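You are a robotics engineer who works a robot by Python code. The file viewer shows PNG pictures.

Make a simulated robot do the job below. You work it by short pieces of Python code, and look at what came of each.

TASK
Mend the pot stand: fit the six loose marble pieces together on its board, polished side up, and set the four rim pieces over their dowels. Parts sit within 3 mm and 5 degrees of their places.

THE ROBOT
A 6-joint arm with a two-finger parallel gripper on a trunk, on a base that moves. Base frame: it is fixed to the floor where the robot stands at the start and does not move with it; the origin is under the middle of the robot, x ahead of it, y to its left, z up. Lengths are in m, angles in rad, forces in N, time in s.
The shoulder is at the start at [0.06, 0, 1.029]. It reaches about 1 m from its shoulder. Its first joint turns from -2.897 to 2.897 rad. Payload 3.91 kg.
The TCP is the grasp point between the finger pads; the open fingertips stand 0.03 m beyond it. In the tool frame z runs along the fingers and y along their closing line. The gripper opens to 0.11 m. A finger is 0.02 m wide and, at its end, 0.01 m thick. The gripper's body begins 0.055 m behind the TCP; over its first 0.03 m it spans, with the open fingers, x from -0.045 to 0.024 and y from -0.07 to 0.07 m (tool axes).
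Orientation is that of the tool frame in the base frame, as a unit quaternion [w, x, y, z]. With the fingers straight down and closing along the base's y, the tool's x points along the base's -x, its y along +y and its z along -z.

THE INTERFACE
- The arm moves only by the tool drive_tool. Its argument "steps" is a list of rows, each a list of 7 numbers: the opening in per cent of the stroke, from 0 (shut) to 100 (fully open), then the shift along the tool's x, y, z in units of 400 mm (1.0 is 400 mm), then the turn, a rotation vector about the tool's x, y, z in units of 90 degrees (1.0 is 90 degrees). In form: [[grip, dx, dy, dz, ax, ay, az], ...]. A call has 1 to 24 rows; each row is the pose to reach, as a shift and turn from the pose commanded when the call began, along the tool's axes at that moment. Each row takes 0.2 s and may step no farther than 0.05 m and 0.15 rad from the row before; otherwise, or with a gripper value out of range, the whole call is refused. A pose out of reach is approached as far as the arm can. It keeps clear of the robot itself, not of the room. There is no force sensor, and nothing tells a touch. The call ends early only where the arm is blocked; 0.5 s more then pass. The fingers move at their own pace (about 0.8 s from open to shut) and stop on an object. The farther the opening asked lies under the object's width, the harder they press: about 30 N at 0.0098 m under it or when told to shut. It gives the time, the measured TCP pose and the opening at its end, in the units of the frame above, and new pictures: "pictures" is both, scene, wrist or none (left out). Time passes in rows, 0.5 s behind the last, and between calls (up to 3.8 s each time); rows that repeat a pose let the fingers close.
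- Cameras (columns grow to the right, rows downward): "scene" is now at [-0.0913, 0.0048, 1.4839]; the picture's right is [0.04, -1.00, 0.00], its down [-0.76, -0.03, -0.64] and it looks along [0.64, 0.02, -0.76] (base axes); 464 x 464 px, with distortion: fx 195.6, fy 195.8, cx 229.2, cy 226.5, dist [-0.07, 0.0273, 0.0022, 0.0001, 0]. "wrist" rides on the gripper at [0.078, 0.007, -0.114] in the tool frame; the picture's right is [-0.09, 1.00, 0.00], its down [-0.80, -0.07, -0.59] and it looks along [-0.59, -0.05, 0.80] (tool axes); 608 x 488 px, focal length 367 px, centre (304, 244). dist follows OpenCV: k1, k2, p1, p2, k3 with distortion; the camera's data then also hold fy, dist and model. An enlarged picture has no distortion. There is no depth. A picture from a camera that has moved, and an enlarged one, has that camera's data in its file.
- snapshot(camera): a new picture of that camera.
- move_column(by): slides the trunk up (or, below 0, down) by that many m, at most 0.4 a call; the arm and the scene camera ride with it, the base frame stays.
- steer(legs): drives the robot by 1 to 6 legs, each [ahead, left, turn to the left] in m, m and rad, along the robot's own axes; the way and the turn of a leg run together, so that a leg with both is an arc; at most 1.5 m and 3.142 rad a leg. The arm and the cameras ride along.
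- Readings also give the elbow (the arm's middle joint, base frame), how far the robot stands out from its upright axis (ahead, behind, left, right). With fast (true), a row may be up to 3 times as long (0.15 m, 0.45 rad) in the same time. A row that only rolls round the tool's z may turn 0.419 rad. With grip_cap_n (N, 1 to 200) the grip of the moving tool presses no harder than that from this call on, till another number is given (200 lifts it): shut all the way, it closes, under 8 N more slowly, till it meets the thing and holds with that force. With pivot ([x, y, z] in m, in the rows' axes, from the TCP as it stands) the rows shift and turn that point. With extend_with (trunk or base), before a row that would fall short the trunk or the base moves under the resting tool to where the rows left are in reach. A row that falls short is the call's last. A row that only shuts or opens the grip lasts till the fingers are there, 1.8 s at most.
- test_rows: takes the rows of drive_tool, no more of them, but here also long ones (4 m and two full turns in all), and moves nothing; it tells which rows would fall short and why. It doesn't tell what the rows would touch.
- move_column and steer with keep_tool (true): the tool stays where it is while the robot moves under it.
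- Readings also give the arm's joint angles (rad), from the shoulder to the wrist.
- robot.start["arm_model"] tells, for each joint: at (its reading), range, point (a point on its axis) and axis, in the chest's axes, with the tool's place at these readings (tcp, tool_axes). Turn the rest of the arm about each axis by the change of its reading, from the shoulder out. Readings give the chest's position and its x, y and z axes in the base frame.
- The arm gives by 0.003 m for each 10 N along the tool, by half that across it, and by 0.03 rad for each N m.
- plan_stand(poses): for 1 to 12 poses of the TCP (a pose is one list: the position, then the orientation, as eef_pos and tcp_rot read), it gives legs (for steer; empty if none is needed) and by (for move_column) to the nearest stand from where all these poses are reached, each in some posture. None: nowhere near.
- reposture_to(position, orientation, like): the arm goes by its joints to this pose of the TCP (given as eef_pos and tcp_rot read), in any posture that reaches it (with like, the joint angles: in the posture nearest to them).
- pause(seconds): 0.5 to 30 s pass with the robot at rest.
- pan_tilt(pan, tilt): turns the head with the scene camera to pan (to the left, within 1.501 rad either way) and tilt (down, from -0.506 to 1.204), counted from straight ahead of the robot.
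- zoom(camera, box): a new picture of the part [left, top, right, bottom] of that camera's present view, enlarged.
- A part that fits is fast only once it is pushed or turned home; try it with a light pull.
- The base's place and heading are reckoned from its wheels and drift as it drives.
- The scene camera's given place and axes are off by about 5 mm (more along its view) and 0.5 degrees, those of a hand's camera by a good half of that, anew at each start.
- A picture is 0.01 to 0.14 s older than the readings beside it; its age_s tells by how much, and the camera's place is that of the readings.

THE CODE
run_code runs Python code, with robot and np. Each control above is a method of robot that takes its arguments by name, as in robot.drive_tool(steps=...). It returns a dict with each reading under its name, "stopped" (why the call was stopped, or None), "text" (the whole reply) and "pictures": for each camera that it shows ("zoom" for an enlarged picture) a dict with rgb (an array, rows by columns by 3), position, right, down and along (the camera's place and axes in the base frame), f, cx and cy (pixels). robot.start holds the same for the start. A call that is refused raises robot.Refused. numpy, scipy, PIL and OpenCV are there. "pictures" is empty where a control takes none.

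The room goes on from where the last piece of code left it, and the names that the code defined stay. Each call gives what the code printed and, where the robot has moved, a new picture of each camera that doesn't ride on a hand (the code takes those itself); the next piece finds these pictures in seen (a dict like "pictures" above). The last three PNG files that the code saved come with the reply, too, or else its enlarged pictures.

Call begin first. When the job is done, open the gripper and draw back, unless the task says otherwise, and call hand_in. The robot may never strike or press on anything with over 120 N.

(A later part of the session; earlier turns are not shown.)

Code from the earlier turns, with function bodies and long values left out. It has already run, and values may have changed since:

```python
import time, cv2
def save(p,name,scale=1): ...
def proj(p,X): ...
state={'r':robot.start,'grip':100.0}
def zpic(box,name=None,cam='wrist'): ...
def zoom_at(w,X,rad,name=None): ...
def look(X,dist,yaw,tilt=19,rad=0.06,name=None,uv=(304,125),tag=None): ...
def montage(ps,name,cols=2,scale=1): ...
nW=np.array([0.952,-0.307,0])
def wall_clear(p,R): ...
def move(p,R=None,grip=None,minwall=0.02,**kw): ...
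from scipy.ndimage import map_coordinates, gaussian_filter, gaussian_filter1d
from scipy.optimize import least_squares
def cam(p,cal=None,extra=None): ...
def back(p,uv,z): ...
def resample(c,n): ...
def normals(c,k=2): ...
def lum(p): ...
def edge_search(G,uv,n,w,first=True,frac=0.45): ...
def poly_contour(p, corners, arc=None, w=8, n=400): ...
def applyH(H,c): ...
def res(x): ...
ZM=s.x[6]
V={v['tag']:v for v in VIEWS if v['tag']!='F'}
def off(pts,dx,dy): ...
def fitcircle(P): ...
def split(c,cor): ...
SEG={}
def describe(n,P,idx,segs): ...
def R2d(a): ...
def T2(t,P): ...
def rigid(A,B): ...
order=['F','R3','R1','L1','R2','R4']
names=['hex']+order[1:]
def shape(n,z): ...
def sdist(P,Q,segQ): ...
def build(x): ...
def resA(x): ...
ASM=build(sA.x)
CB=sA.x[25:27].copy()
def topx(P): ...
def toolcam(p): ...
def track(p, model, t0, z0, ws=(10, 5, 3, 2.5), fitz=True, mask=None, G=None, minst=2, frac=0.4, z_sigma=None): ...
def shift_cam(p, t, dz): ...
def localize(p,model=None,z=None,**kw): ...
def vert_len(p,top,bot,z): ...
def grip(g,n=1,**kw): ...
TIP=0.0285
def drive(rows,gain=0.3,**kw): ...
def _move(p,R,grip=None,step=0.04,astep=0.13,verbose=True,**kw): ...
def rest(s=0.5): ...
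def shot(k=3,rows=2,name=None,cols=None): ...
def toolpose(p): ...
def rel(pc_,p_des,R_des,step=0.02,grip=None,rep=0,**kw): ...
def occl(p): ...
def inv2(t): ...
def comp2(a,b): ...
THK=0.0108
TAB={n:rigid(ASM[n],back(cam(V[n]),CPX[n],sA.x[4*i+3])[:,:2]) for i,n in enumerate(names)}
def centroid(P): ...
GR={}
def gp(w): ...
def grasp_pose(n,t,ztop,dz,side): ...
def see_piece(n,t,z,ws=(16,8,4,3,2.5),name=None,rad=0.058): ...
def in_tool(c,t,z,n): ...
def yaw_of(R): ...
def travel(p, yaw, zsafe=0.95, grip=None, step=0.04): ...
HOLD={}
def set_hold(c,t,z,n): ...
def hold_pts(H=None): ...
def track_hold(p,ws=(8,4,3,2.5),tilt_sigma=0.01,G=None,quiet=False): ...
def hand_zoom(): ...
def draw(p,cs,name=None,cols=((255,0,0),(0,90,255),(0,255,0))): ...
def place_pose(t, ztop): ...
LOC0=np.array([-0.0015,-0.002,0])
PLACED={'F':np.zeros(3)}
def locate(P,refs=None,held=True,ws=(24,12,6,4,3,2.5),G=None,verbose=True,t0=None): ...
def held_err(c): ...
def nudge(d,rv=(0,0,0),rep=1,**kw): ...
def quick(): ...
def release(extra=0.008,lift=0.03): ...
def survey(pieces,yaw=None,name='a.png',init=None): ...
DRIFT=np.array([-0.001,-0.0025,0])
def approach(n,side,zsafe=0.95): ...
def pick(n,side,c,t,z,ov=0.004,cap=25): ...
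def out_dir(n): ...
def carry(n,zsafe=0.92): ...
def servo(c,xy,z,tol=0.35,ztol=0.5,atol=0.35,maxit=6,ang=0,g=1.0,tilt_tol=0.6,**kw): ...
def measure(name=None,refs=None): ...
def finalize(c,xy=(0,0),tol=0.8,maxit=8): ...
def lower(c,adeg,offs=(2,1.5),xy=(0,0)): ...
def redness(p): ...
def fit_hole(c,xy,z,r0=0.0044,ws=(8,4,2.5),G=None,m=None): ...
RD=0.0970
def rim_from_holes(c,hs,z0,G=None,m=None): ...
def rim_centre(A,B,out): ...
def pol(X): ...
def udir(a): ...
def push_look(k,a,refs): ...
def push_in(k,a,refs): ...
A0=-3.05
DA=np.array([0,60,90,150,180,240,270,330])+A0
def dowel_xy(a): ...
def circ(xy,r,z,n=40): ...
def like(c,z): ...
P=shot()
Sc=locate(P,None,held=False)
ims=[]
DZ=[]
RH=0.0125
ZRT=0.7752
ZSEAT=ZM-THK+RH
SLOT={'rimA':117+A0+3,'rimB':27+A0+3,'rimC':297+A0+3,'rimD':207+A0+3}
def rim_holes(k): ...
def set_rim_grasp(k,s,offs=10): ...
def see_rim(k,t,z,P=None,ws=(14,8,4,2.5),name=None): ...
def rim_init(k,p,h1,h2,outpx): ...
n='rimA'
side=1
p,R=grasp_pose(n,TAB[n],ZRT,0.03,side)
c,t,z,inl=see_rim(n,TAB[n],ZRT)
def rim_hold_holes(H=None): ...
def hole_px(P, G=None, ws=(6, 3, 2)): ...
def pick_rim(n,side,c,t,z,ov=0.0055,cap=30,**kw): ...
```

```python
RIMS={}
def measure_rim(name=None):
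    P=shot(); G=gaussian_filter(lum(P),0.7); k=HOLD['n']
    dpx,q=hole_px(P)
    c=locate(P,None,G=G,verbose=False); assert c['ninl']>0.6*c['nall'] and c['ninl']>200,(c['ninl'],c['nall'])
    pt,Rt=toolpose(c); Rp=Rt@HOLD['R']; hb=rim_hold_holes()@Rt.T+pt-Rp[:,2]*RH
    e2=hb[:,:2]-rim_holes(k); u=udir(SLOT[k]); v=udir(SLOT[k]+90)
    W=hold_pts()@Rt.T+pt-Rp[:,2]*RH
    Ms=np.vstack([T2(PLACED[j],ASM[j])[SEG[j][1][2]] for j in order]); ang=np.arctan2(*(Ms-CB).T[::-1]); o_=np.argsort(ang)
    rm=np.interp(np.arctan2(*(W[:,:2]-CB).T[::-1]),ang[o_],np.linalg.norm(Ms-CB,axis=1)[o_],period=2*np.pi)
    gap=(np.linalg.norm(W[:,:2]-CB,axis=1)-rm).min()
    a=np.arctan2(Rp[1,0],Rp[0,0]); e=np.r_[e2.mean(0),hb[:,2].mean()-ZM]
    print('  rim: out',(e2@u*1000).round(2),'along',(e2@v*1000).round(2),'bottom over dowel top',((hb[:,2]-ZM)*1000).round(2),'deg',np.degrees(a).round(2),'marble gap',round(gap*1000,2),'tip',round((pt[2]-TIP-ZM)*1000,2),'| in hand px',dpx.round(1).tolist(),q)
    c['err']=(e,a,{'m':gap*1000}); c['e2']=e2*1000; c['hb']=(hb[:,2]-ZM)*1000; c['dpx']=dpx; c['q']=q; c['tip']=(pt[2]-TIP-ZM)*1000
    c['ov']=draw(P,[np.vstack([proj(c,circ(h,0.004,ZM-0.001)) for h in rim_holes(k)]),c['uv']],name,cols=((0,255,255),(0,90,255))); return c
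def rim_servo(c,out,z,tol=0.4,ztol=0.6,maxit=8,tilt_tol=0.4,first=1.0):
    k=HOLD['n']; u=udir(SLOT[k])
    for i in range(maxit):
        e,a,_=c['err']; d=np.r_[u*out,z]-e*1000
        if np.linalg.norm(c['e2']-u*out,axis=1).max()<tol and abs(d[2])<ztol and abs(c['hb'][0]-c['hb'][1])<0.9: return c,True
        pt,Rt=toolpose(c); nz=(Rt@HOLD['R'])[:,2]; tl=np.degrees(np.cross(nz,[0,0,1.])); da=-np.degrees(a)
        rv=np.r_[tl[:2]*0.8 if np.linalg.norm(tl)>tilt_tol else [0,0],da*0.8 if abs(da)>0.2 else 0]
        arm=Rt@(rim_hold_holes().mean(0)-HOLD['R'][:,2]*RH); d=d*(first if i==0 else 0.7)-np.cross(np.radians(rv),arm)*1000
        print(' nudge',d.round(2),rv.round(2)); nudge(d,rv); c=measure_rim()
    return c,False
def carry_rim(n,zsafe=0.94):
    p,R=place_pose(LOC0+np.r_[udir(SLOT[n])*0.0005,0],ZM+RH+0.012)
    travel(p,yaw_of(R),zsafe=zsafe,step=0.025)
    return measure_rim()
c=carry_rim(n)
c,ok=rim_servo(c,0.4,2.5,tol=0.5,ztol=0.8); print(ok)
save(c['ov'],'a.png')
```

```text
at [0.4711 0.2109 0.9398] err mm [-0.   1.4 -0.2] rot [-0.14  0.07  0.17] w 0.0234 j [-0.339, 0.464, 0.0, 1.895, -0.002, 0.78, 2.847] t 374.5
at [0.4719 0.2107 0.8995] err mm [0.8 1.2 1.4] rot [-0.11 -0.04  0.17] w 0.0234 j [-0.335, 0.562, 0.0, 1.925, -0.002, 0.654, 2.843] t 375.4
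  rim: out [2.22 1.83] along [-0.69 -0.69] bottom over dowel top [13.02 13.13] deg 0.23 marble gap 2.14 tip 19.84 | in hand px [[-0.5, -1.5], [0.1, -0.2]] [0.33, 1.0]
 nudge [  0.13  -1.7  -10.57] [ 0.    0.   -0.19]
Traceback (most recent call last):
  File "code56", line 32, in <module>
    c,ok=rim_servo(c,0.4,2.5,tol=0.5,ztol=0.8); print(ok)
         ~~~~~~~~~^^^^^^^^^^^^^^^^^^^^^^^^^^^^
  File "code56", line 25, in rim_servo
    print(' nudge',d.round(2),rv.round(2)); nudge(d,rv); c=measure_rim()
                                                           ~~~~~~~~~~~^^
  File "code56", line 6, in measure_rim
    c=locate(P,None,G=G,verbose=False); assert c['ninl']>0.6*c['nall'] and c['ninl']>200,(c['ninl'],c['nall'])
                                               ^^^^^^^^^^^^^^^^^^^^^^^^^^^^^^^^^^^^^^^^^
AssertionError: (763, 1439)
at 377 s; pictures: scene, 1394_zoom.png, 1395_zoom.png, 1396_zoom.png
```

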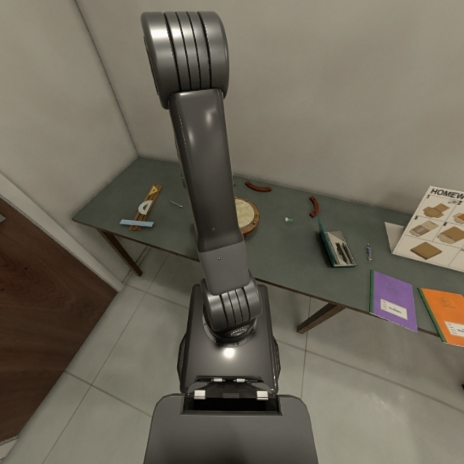

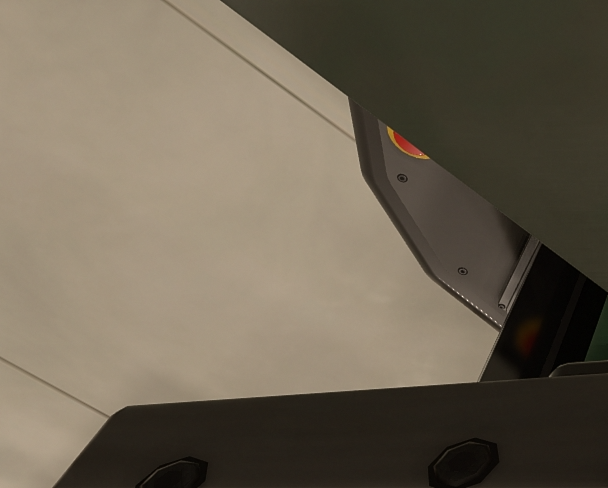

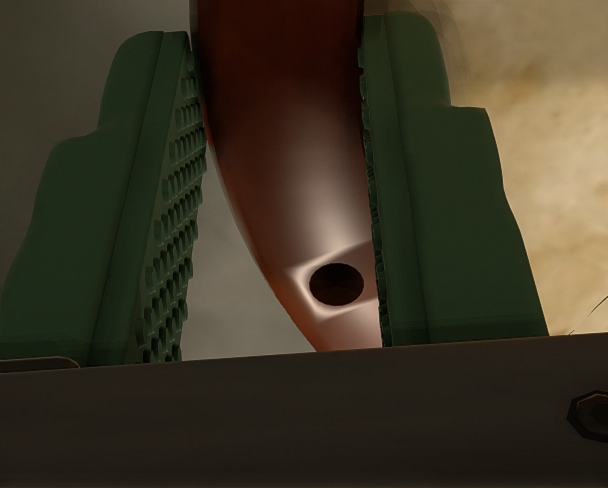

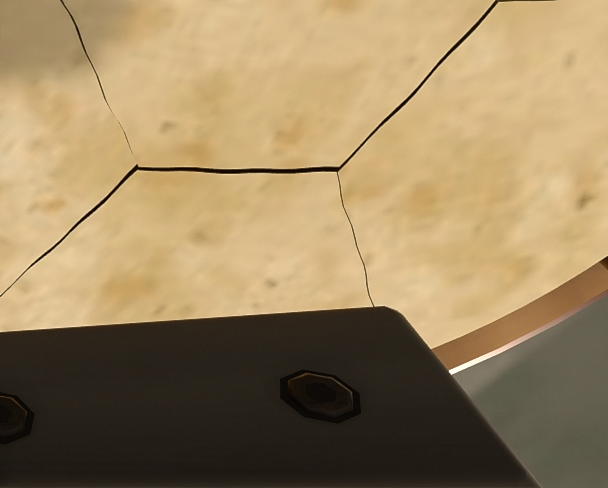

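```python
P=shot(); G=gaussian_filter(lum(P),0.7); c=locate(P,None,G=G)
for refs in(['R1','hex'],['R3','F'],['L1','R2','hex'],['R4','F']): 
    try: locate(P,refs,G=G)
    except Exception as e: print(refs,e)
im=P['rgb'].copy()
for u,v in c['uv']: cv2.circle(im,(int(round(u)),int(round(v))),1,(0,90,255),-1)
for h in rim_holes(n):
    for u,v in proj(c,circ(h,0.004,ZM-0.001)): cv2.circle(im,(int(round(u)),int(round(v))),1,(0,255,255),-1)
save(im[:,600:],'a.png',1.2)
```

```text
loc: shift [-0.71 -3.42] deg 0.04 dz -1.52 inl 763 of 1439
loc: shift [-0.66 -3.3 ] deg -0.0 dz -1.21 inl 411 of 609
loc: shift [-0.75 -3.38] deg 0.08 dz -1.47 inl 241 of 277
loc: shift [-0.61 -3.27] deg -0.06 dz -1.25 inl 547 of 793
loc: shift [-0.73 -2.79] deg 0.06 dz -0.88 inl 265 of 269
at 377 s; pictures: a.png
```

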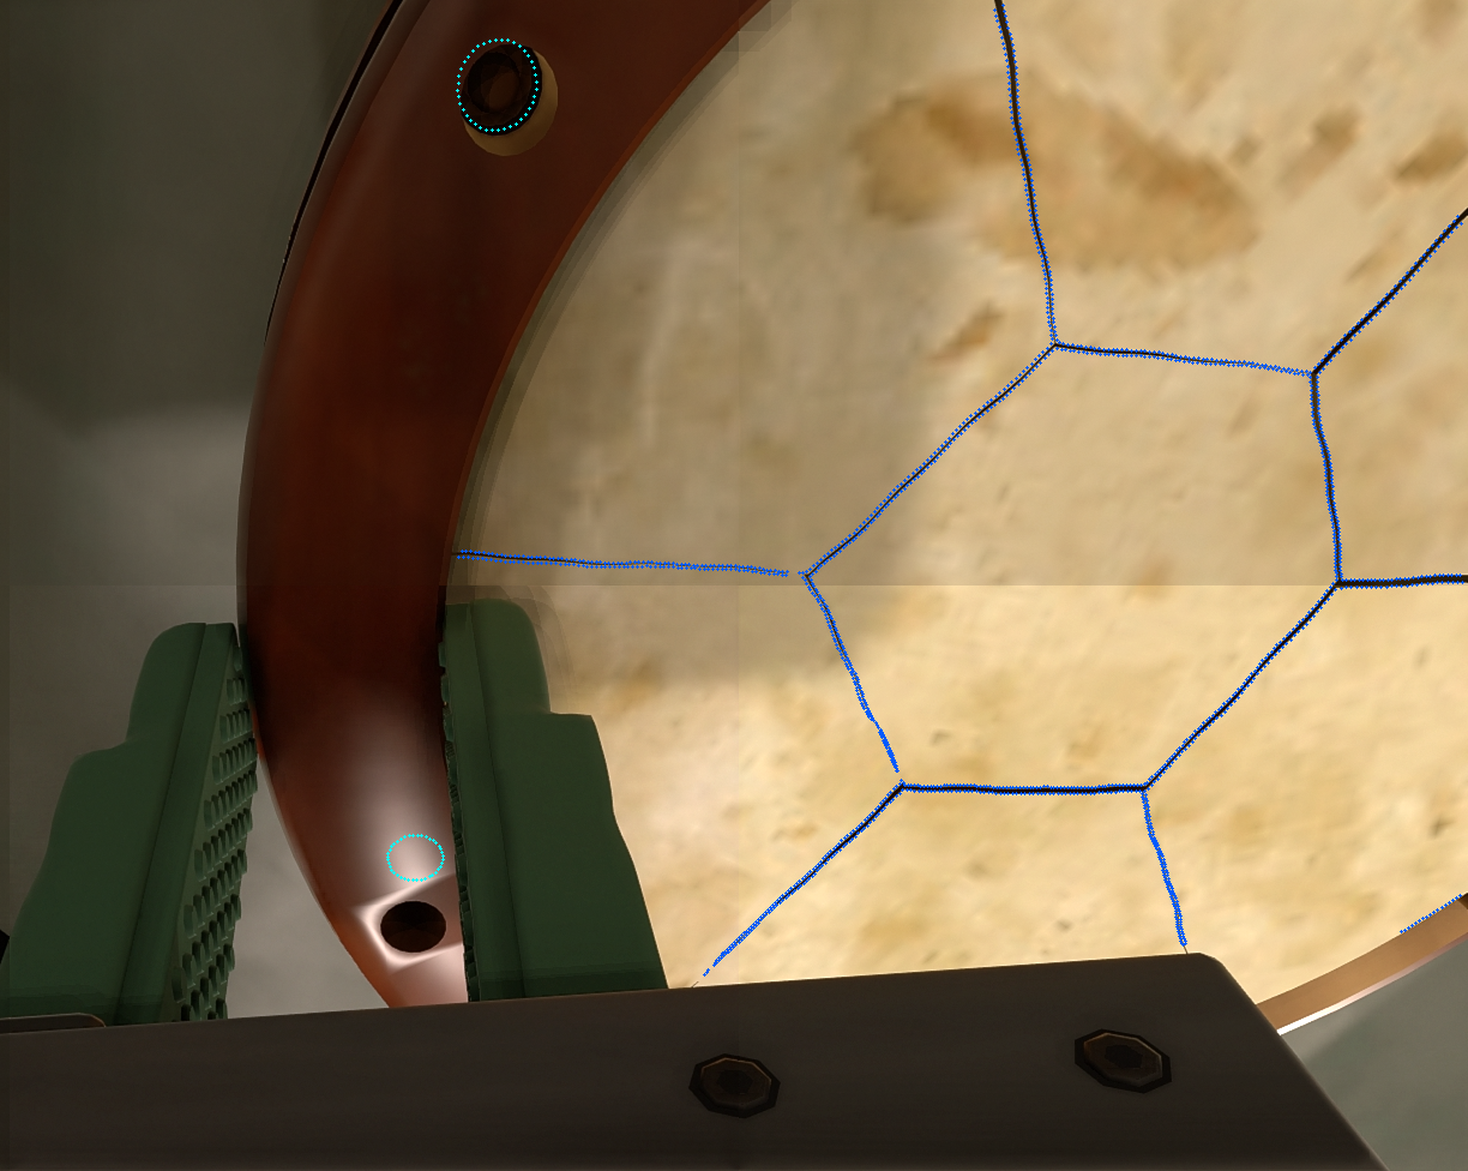

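```python
def refine_placed(c,verbose=True):
    G=gaussian_filter(lum(c),0.7); m=occl(c); new={}
    for k in ['F']+names:
        t,z,inl,uv=track(c,ASM[k],PLACED[k],ZM,ws=(4,3,2.5,2),G=G,mask=m,z_sigma=1e-6); new[k]=t
    iF=inv2(new['F'])
    for k in names:
        PLACED[k]=comp2(iF,new[k]); mc=centroid(ASM[k]); t=PLACED[k]
        if verbose: print(k,((T2(t,mc[None])[0]-mc)*1000).round(2),np.degrees(t[2]).round(2),'rmax',(np.linalg.norm(T2(t,ASM[k])-CB,axis=1).max()*1000).round(2))
refine_placed(Sc)
import inspect
_locate=locate
def locate(P,refs=None,**kw):
    c=_locate(P,refs,**kw); c['ninl']=int(c['ninl']*1.5) if len(PLACED)>=7 else c['ninl']; return c
c=measure_rim(); print(c['ninl']/1.5,c['nall'])
c,ok=rim_servo(c,0.3,2.0,tol=0.45,ztol=0.7,first=0.8); print(ok)
save(c['ov'][:,600:],'a.png',0.7)
```

```text
hex [0.15 0.11] 0.33 rmax 38.41
R3 [-0.    0.14] -0.3 rmax 83.9
R1 [0.09 0.16] 0.4 rmax 84.05
L1 [0.37 0.07] 1.04 rmax 84.13
R2 [-0.17  0.01] -0.13 rmax 83.89
R4 [-0.43 -0.07] 0.11 rmax 84.07
  rim: out [0.24 0.8 ] along [-0.21 -0.22] bottom over dowel top [2.75 3.24] deg -0.33 marble gap 0.76 tip 9.83 | in hand px [[-0.7, -1.1], [0.1, -0.2]] [0.37, 1.0]
990.6666666666666 1438
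 nudge [-0.09 -0.32 -0.8 ] [0.   0.   0.27]
  rim: out [-0.08  0.38] along [0.35 0.35] bottom over dowel top [1.43 1.68] deg -0.27 marble gap 0.16 tip 8.37 | in hand px [[-0.9, -1.1], [0.2, -0.5]] [0.38, 1.0]
 nudge [0.16 0.13 0.31] [0.   0.   0.22]
  rim: out [1.23 0.86] along [-0.74 -0.74] bottom over dowel top [1.13 1.54] deg 0.22 marble gap 1.43 tip 8.17 | in hand px [[-0.8, -1.2], [0.3, -0.5]] [0.28, 1.0]
 nudge [-0.21 -0.64  0.47] [ 0.    0.   -0.18]
  rim: out [0.76 0.38] along [-0.17 -0.17] bottom over dowel top [1.58 1.96] deg 0.23 marble gap 1.03 tip 8.6 | in hand px [[-1.0, -1.3], [0.3, -0.5]] [0.38, 1.0]
 nudge [-0.01 -0.16  0.16] [ 0.    0.   -0.18]
  rim: out [ 0.19 -0.15] along [0.37 0.37] bottom over dowel top [2.03 2.36] deg 0.2 marble gap 0.5 tip 9.02 | in hand px [[-1.0, -1.2], [0.3, -0.5]] [0.38, 1.0]
 nudge [ 0.14  0.29 -0.14] [0 0 0]
  rim: out [ 0.23 -0.19] along [-0.4 -0.4] bottom over dowel top [1.18 1.5 ] deg 0.25 marble gap 0.47 tip 8.14 | in hand px [[-1.0, -1.2], [0.3, -0.5]] [0.37, 1.0]
 nudge [-0.33  0.11  0.46] [ 0.   0.  -0.2]
  rim: out [0.5  1.02] along [0.12 0.12] bottom over dowel top [2.72 2.6 ] deg -0.31 marble gap 0.73 tip 9.37 | in hand px [[-0.9, -1.2], [0.3, -0.5]] [0.36, 1.0]
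 nudge [ 0.33 -0.49 -0.38] [0.27 0.2  0.24]
  rim: out [0.08 0.55] along [0.73 0.73] bottom over dowel top [1.32 1.62] deg -0.28 marble gap 0.02 tip 8.34 | in hand px [[-1.1, -1.2], [0.3, -0.5]] [0.38, 1.0]
 nudge [0.45 0.15 0.37] [0.   0.   0.22]
  rim: out [0.64 0.28] along [-0.22 -0.22] bottom over dowel top [1.88 2.34] deg 0.21 marble gap 0.92 tip 9.04 | in hand px [[-1.1, -1.4], [0.3, -0.5]] [0.38, 1.0]
False
at 385 s; pictures: scene, a.png
```

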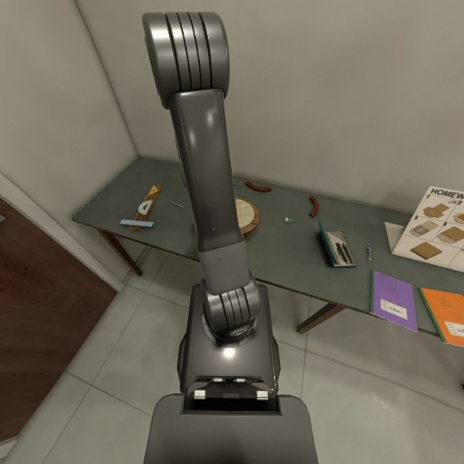

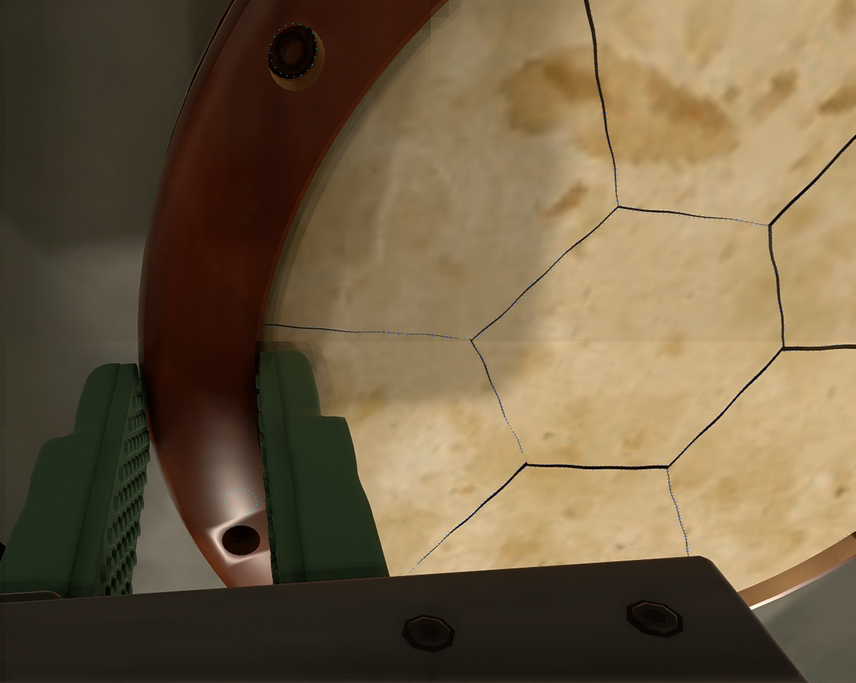

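```python
def insert(c,final=None,maxit=8):
    k=HOLD['n']; u=udir(SLOT[k]); ref=c['dpx'][np.argmax(c['q'])].copy(); j=int(np.argmax(c['q']))
    for i in range(maxit):
        if c['tip']<2.0: return c,True
        e,a,_=c['err']; zb=e[2]*1000
        dxy=(u*(0.3 if zb>0 else 0.05)-e[:2]*1000)*0.5
        dz=-min(2.6 if zb>0 else 2.2,c['tip']-1.1)
        print(' nudge',dxy.round(2),round(dz,2)); z0=zb; nudge(np.r_[dxy,dz]); c=measure_rim()
        if np.linalg.norm(c['dpx'][j]-ref)>3 or c['err'][0][2]*1000>z0+dz+1.4: print('resistance?'); return c,False
    return c,False
c,ok=insert(c); print(ok)
save(c['ov'][:,600:],'a.png',0.7)
```

```text
nudge [-0.06 -0.12] -2.6
  rim: out [0.9  0.53] along [-0.86 -0.86] bottom over dowel top [-0.44 -0.33] deg 0.22 marble gap 1.11 tip 6.5 | in hand px [[0.5, -1.1], [0.3, -0.5]] [0.22, 1.0]
 nudge [-0.23 -0.49] -2.2
  rim: out [0.37 0.07] along [0.04 0.04] bottom over dowel top [-2.92 -2.64] deg 0.18 marble gap 0.65 tip 4.13 | in hand px [[-1.1, -1.4], [0.3, -0.5]] [0.38, 1.0]
 nudge [ 0.05 -0.07] -2.2
  rim: out [ 0.27 -0.01] along [0.11 0.1 ] bottom over dowel top [-5.07 -4.8 ] deg 0.17 marble gap 0.57 tip 1.95 | in hand px [[-1.1, -1.5], [0.2, -0.4]] [0.38, 0.83]
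True
at 389 s; pictures: scene, a.png
```

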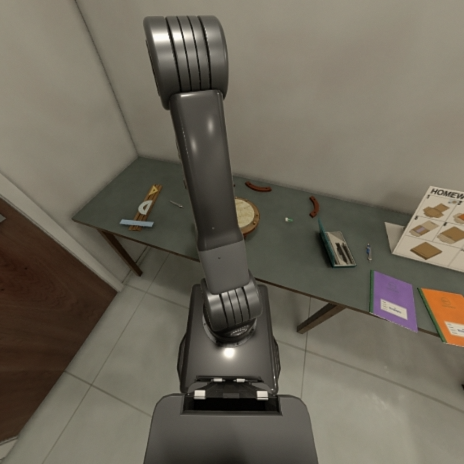

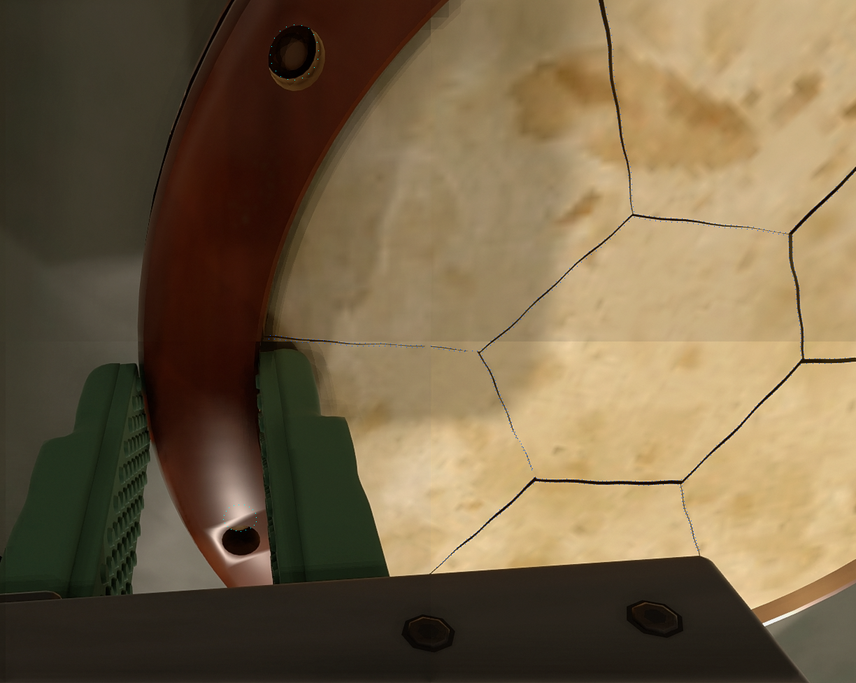

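```python
nudge((0,0,-0.8)); c=measure_rim()
release(extra=0.008,lift=0.03)
def check_rim(k,name='a.png'):
    P=shot(); c=locate(P,None,held=False,verbose=False); G=redness(P); m=occl(P); out=[]
    # height of the top face from the far hole's parallax, and from the hole spacing
    xs=[fit_hole(c,h,ZSEAT,G=G,m=m,ws=(20,10,5,2.5)) for h in rim_holes(k)]
    for (x,inl),h in zip(xs,rim_holes(k)):
        o=c['position']; d=np.r_[x[:2],ZSEAT]-o; tt=((h-o[:2])@d[:2])/(d[:2]@d[:2]); X=o+d*tt
        print(k,'hole off mm',((x[:2]-h)*1000).round(2),'r',round(x[2]*1000,2),'inl',round(inl,2),'view deg',round(np.degrees(np.arctan2(np.linalg.norm(d[:2]),-d[2]))),'height if centred',round((X[2]-ZSEAT)*1000,2))
    im=draw(P,[np.vstack([proj(c,circ(h,0.00435,ZSEAT)) for h in rim_holes(k)]),proj(c,np.c_[ASM[k],np.full(400,ZSEAT-0.001)])],cols=((0,255,255),(0,255,0)))
    save(im[:,500:1600],name); return c
cc=check_rim(n)
```

```text
rim: out [ 0.27 -0.01] along [0.1 0.1] bottom over dowel top [-5.3  -5.03] deg 0.16 marble gap 0.57 tip 1.72 | in hand px [[-1.1, -1.4], [0.2, -0.4]] [0.38, 0.83]
rimA hole off mm [-0.01  0.87] r 3.84 inl 0.82 view deg 5 height if centred -8.65
rimA hole off mm [-0.53  0.02] r 4.44 inl 0.94 view deg 32 height if centred 0.69
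at 393 s; pictures: scene, a.png
```

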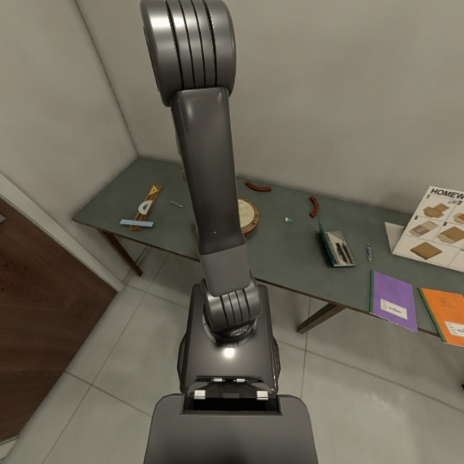

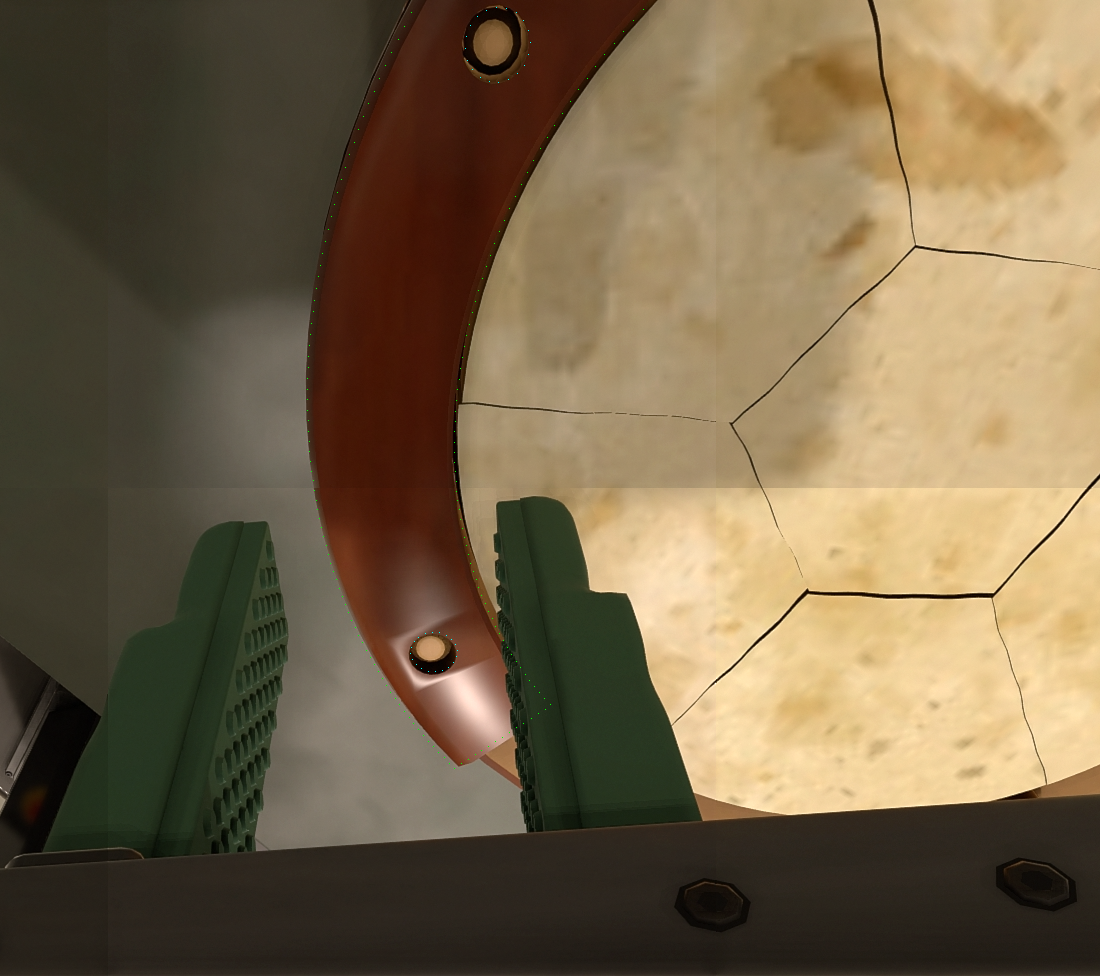

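```python
n='rimD'; side=1; set_rim_grasp(n,side)
p,R=grasp_pose(n,TAB[n],ZRT,0.03,side)
travel(p,yaw_of(R),grip=gp(0.048),zsafe=0.96)
c,t,z,inl=see_rim(n,TAB[n],ZRT,ws=(20,14,8,4,2.5)); in_tool(c,t,z,n); save(c['ov'],'b.png',0.5)
assert inl>0.6
pick_rim(n,side,c,t,z)
```

```text
at [ 0.6687 -0.2949  0.9607] err mm [0.8 0.3 0.7] rot [-0.11  0.12  0.1 ] w 0.0485 j [0.578, 1.114, 0.0, 0.588, -0.002, 1.438, -0.504] t 399.4
at [ 0.6673 -0.2945  0.8348] err mm [-0.6  0.7  1.1] rot [ 0.    0.   -0.12] w 0.0485 j [0.578, 1.251, 0.0, 0.672, -0.003, 1.216, -0.499] t 401.2
rimD moved mm [-0.34  1.35] deg 0.03 z 0.7758 inl [np.float64(0.78), np.float64(1.0)] r [4.41 4.37]
  grasp point in tool mm [ 0.73  2.03 59.04] overlap -30.54 ang 0.13 tilt [-0.13 -0.12]
rel move mm [ -0.71   1.96 -26.54] deg [ 0.12 -0.13  0.13]
rimD moved mm [ 0.3  -0.53] deg 0.05 z 0.776 inl [np.float64(0.94), np.float64(1.0)] r [4.41 4.38]
  grasp point in tool mm [-0.69 -0.45 33.68] overlap -5.18 ang -0.36 tilt [ 0.3  -0.05]
rel move mm [  0.84  -0.52 -10.68] deg [ 0.05  0.3  -0.36]
rimD moved mm [-1.32  0.48] deg 0.06 z 0.7749 inl [np.float64(0.93), np.float64(1.0)] r [4.41 4.39]
  grasp point in tool mm [ 1.38 -1.04 22.97] overlap 5.53 ang 0.2 tilt [-0.05  0.04]
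width 0.0231
rimD moved mm [0.69 0.63] deg -0.91 z 0.7753 inl [np.float64(0.93), np.float64(1.0)] r [4.41 4.39]
  grasp point in tool mm [ 1.320e+00 -2.000e-02  2.282e+01] overlap 5.68 ang -0.71 tilt [-0.22  0.28]
hole shift px after lift [[ 0.54624207  0.09830195]
 [-0.04553692  0.00984421]] [0.58, 1.0]
at 407 s; pictures: scene, b.png, a.png
```

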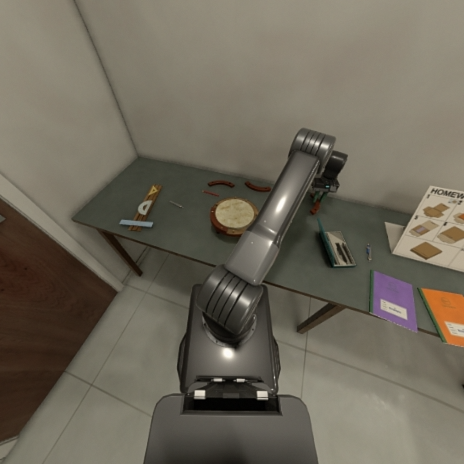

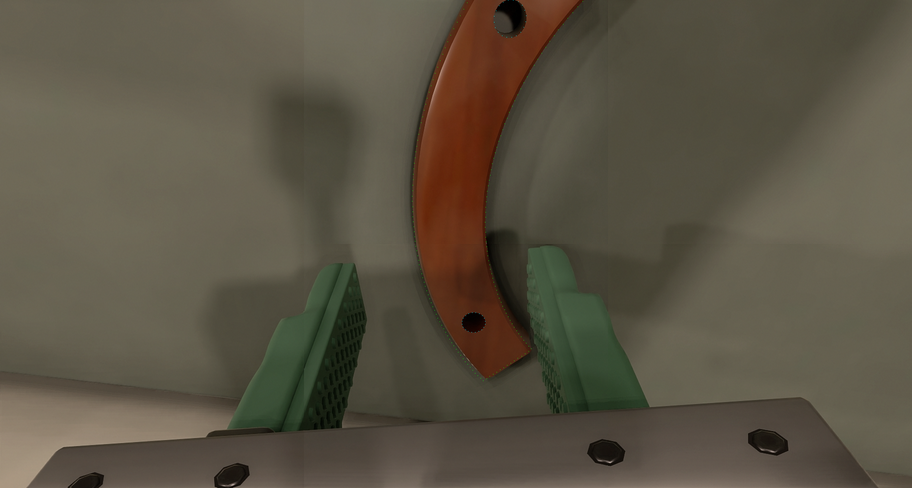

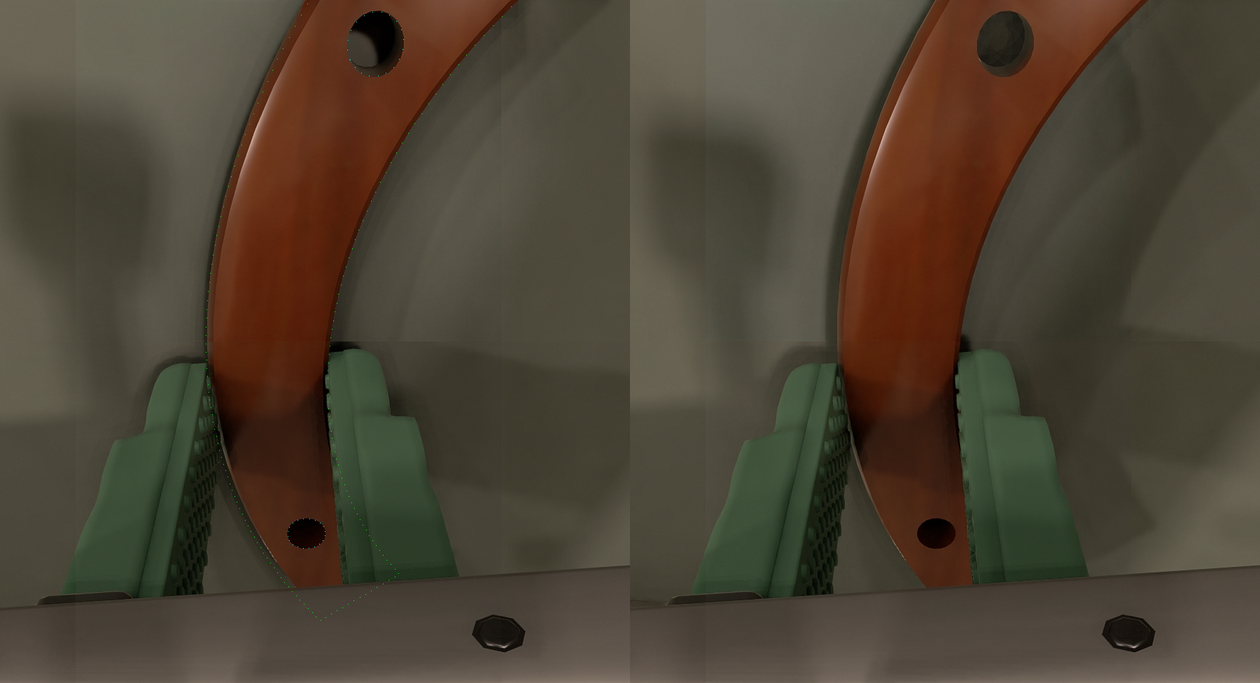

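```python
RIMS={'rimA':1}
def end_gaps(c):
    k=HOLD['n']; pt,Rt=toolpose(c); W=hold_pts()@Rt.T+pt-(Rt@HOLD['R'])[:,2]*RH; out={}
    for j in RIMS:
        d=(SLOT[j]-SLOT[k]+180)%360-180
        if abs(abs(d)-90)<1:
            sg=np.sign(d); nrm=udir(SLOT[j]-sg*44.7-sg*90); near=np.linalg.norm(W[:,:2]-(CB+RD*udir(SLOT[k]+sg*45)),axis=1)<0.02
            out[j]=round(float(((W[near,:2]-CB)@nrm).min()*1000),2)
    return out
_measure_rim=measure_rim
def measure_rim(name=None):
    c=_measure_rim(name); c['eg']=end_gaps(c); print('       end gaps',c['eg']); return c
def align_rim(c,out=0.5,z=4.2,maxit=10):
    k=HOLD['n']; u=udir(SLOT[k])
    for i in range(maxit):
        e,a,g=c['err']; d=np.r_[u*out,z]-e*1000
        if np.linalg.norm(c['e2']-u*out,axis=1).max()<0.6 and abs(d[2])<0.9 and abs(c['hb'][0]-c['hb'][1])<0.9 and g['m']>0.5 and min(list(c['eg'].values())+[9])>0.8: return c,True
        pt,Rt=toolpose(c); nz=(Rt@HOLD['R'])[:,2]; tl=np.degrees(np.cross(nz,[0,0,1.])); da=-np.degrees(a)
        rv=np.r_[tl[:2]*0.8 if np.linalg.norm(tl)>0.45 else [0,0],da*0.7 if abs(da)>0.3 else 0]
        arm=Rt@(rim_hold_holes().mean(0)-HOLD['R'][:,2]*RH); d=d*(0.95 if i==0 else 0.65)-np.cross(np.radians(rv),arm)*1000
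        print(' nudge',d.round(2),rv.round(2)); nudge(d,rv); c=measure_rim()
    return c,False
c=carry_rim(n,zsafe=0.95)
c,ok=align_rim(c); print(ok)
save(c['ov'][:,600:],'a.png',0.7)
```

```text
at [0.4493 0.073  0.9479] err mm [-2.5  0.9 -2.1] rot [0.26 0.   0.13] w 0.0231 j [0.038, 0.419, 0.0, 1.937, 0.005, 0.785, 0.871] t 414.0
at [0.4504 0.0726 0.8961] err mm [-1.4  0.5 -2. ] rot [-0.3  -0.36  0.13] w 0.0231 j [0.033, 0.539, 0.0, 1.983, -0.007, 0.613, 0.887] t 415.2
  rim: out [1.96 1.83] along [-2.33 -2.34] bottom over dowel top [10.63 11.75] deg 0.08 marble gap 0.31 tip 18.23 | in hand px [[0.9, -0.7], [-0.3, 0.0]] [0.21, 1.0]
       end gaps {'rimA': 0.64}
 nudge [ 2.3  -1.69 -6.82] [0.5  0.18 0.  ]
  rim: out [0.68 0.53] along [0.38 0.38] bottom over dowel top [5.51 5.86] deg 0.09 marble gap 1.13 tip 12.53 | in hand px [[-0.3, -0.4], [-0.3, -0.0]] [0.38, 1.0]
       end gaps {'rimA': 1.63}
 nudge [-0.05  0.25 -0.96] [0 0 0]
  rim: out [0.12 0.01] along [0.75 0.75] bottom over dowel top [4.03 4.5 ] deg 0.07 marble gap 0.51 tip 11.14 | in hand px [[-0.2, -0.4], [-0.3, -0.0]] [0.39, 1.0]
       end gaps {'rimA': 1.5}
 nudge [-0.47  0.31 -0.04] [0 0 0]
  rim: out [ 0.09 -0.03] along [0.77 0.76] bottom over dowel top [4.05 4.52] deg 0.07 marble gap 0.47 tip 11.16 | in hand px [[-0.2, -0.3], [-0.3, -0.0]] [0.39, 1.0]
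       end gaps {'rimA': 1.48}
 nudge [-0.5   0.3  -0.06] [0 0 0]
  rim: out [-0.02 -0.12] along [-0.18 -0.19] bottom over dowel top [4.48 5.01] deg 0.06 marble gap 0.27 tip 11.64 | in hand px [[-0.2, -0.5], [-0.3, -0.0]] [0.39, 1.0]
       end gaps {'rimA': 0.74}
 nudge [-0.27 -0.27 -0.36] [0 0 0]
  rim: out [0.35 0.21] along [-0.15 -0.15] bottom over dowel top [3.91 4.29] deg 0.08 marble gap 0.57 tip 10.96 | in hand px [[-0.1, -0.4], [-0.3, -0.0]] [0.4, 1.0]
       end gaps {'rimA': 1.02}
True
at 421 s; pictures: scene, a.png
```

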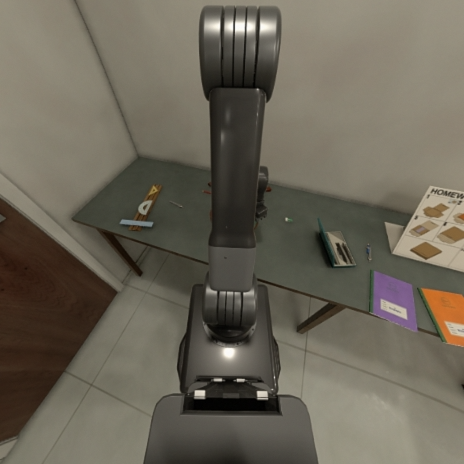

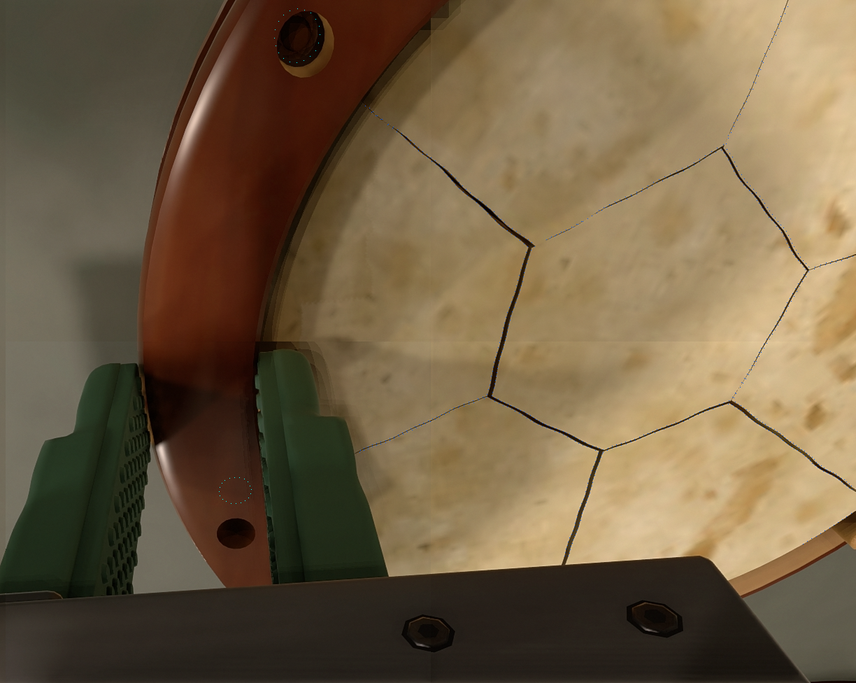

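```python
def insert(c,maxit=14):
    k=HOLD['n']; u=udir(SLOT[k]); j=int(np.argmax(c['q'])); ref=c['dpx'][j].copy()
    for i in range(maxit):
        if c['tip']<1.8: return c,True
        e,a,g=c['err']; zb=e[2]*1000
        dxy=(u*(0.5 if zb>0 else 0.1)-e[:2]*1000)
        bad=zb>0.2 and (g['m']<0.3 or np.linalg.norm(c['e2'],axis=1).max()>1.15 or min(list(c['eg'].values())+[9])<0.4)
        if bad: dxy*=0.65; dz=0
        else:
            dxy*=0.4; dz=-min(2.2,c['tip']-1.0)
            if zb>2.2: dz=-min(2.8,zb-1.1)
        print(' nudge',dxy.round(2),round(dz,2)); z0=zb; nudge(np.r_[dxy,dz]); c=measure_rim()
        if np.linalg.norm(c['dpx'][j]-ref)>3 or (dz<0 and c['err'][0][2]*1000>z0+dz+1.5): print('resistance?'); return c,False
    return c,False
c,ok=insert(c); print(ok)
if ok:
    release(extra=0.008,lift=0.03); cc=check_rim(n); RIMS[n]=1
else: save(c['ov'][:,600:],'a.png',0.7)
```

```text
nudge [-0.05 -0.09] -2.8
  rim: out [0.79 0.65] along [-0.18 -0.18] bottom over dowel top [1.55 1.91] deg 0.09 marble gap 0.88 tip 8.59 | in hand px [[-0.3, -0.4], [-0.3, -0.0]] [0.37, 1.0]
       end gaps {'rimA': 1.32}
 nudge [ 0.11 -0.02] -2.2
  rim: out [1.09 0.95] along [-0.18 -0.18] bottom over dowel top [-0.09  0.33] deg 0.09 marble gap 1.1 tip 6.98 | in hand px [[-0.2, -0.4], [-0.3, -0.0]] [0.36, 1.0]
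       end gaps {'rimA': 1.53}
 nudge [0.22 0.03] -2.2
  rim: out [0.53 0.39] along [0.14 0.14] bottom over dowel top [-2.73 -2.32] deg 0.08 marble gap 0.87 tip 4.33 | in hand px [[-0.2, -0.4], [-0.3, 0.0]] [0.35, 1.0]
       end gaps {'rimA': 1.35}
 nudge [0.1  0.11] -2.2
  rim: out [0.86 0.72] along [0.15 0.15] bottom over dowel top [-5.31 -4.86] deg 0.08 marble gap 1.16 tip 1.78 | in hand px [[-0.3, -0.4], [-0.4, 0.0]] [0.35, 1.0]
       end gaps {'rimA': 1.6}
True
rimD hole off mm [-0.82  0.19] r 3.84 inl 0.71 view deg 6 height if centred -8.64
rimD hole off mm [-1.21 -0.55] r 4.42 inl 0.92 view deg 32 height if centred -0.35
at 428 s; pictures: scene, a.png
```

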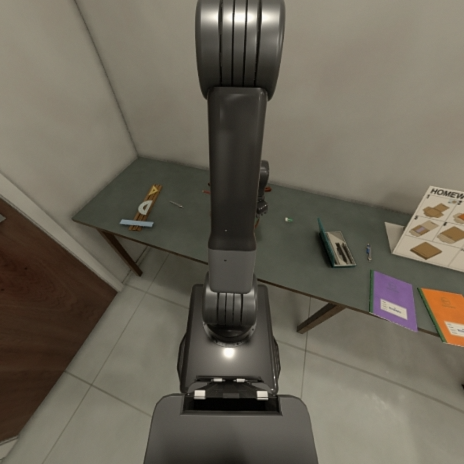

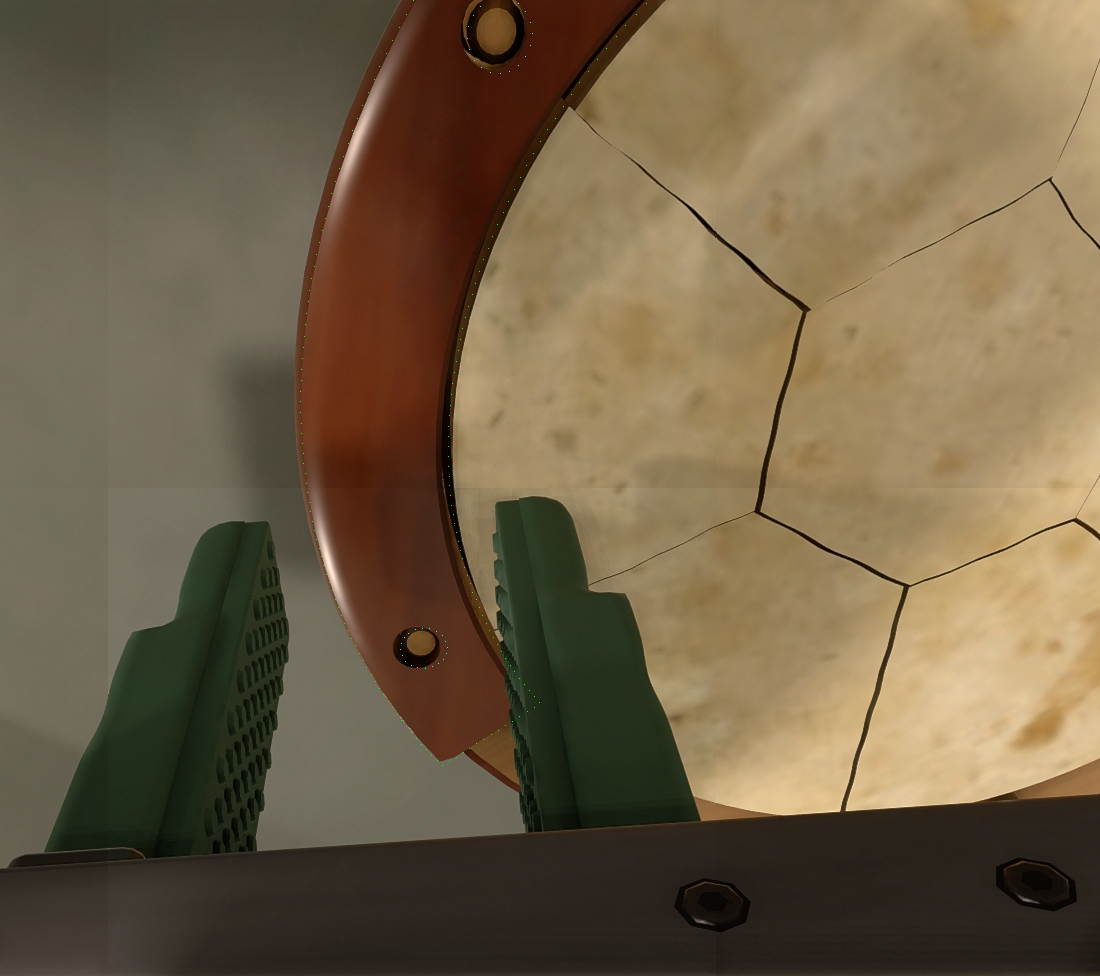

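```python
n='rimC'; side=1; set_rim_grasp(n,side)
p,R=grasp_pose(n,TAB[n],ZRT,0.03,side)
print(wall_clear(p,R))
travel(p-nW*0.03+[0,0,0.05],yaw_of(R),grip=gp(0.044),zsafe=0.95)
robot.pan_tilt(pan=-0.1,tilt=0.75)
move(p,R,step=0.012,minwall=0.012); rest()
print(state['r']['stands out'])
c,t,z,inl=see_rim(n,TAB[n],ZRT,ws=(20,14,8,4,2.5)); in_tool(c,t,z,n); save(c['ov'],'b.png',0.5)
```

```text
0.01794665685195984
at [ 0.7501 -0.0031  0.9513] err mm [-1.7 -0.7  1.3] rot [ 0.35  0.29 -0.21] w 0.044 j [0.138, 0.984, 0.0, 0.883, 0.007, 1.278, 1.635] t 431.1
at [7.499e-01 3.000e-04 8.801e-01] err mm [-1.9  2.7 -3.6] rot [ 0.43  0.2  -0.21] w 0.044 j [0.134, 1.065, 0.0, 0.929, 0.007, 1.148, 1.635] t 432.2
at [ 0.7808 -0.0122  0.8327] err mm [ 0.4 -0.6 -1. ] rot [-0.15  0.18 -0.21] w 0.044 j [0.143, 1.203, 0.0, 0.784, -0.002, 1.155, 1.63] t 435.4
[0.798, 0.28, 0.28, 0.28]
rimC moved mm [-0.21 -0.21] deg 0.2 z 0.7748 inl [np.float64(0.75), np.float64(1.0)] r [4.39 4.37]
  grasp point in tool mm [ 1.01 -1.22 57.86] overlap -29.36 ang 0.19 tilt [-0.28 -0.08]
at 436 s; pictures: scene, b.png
```

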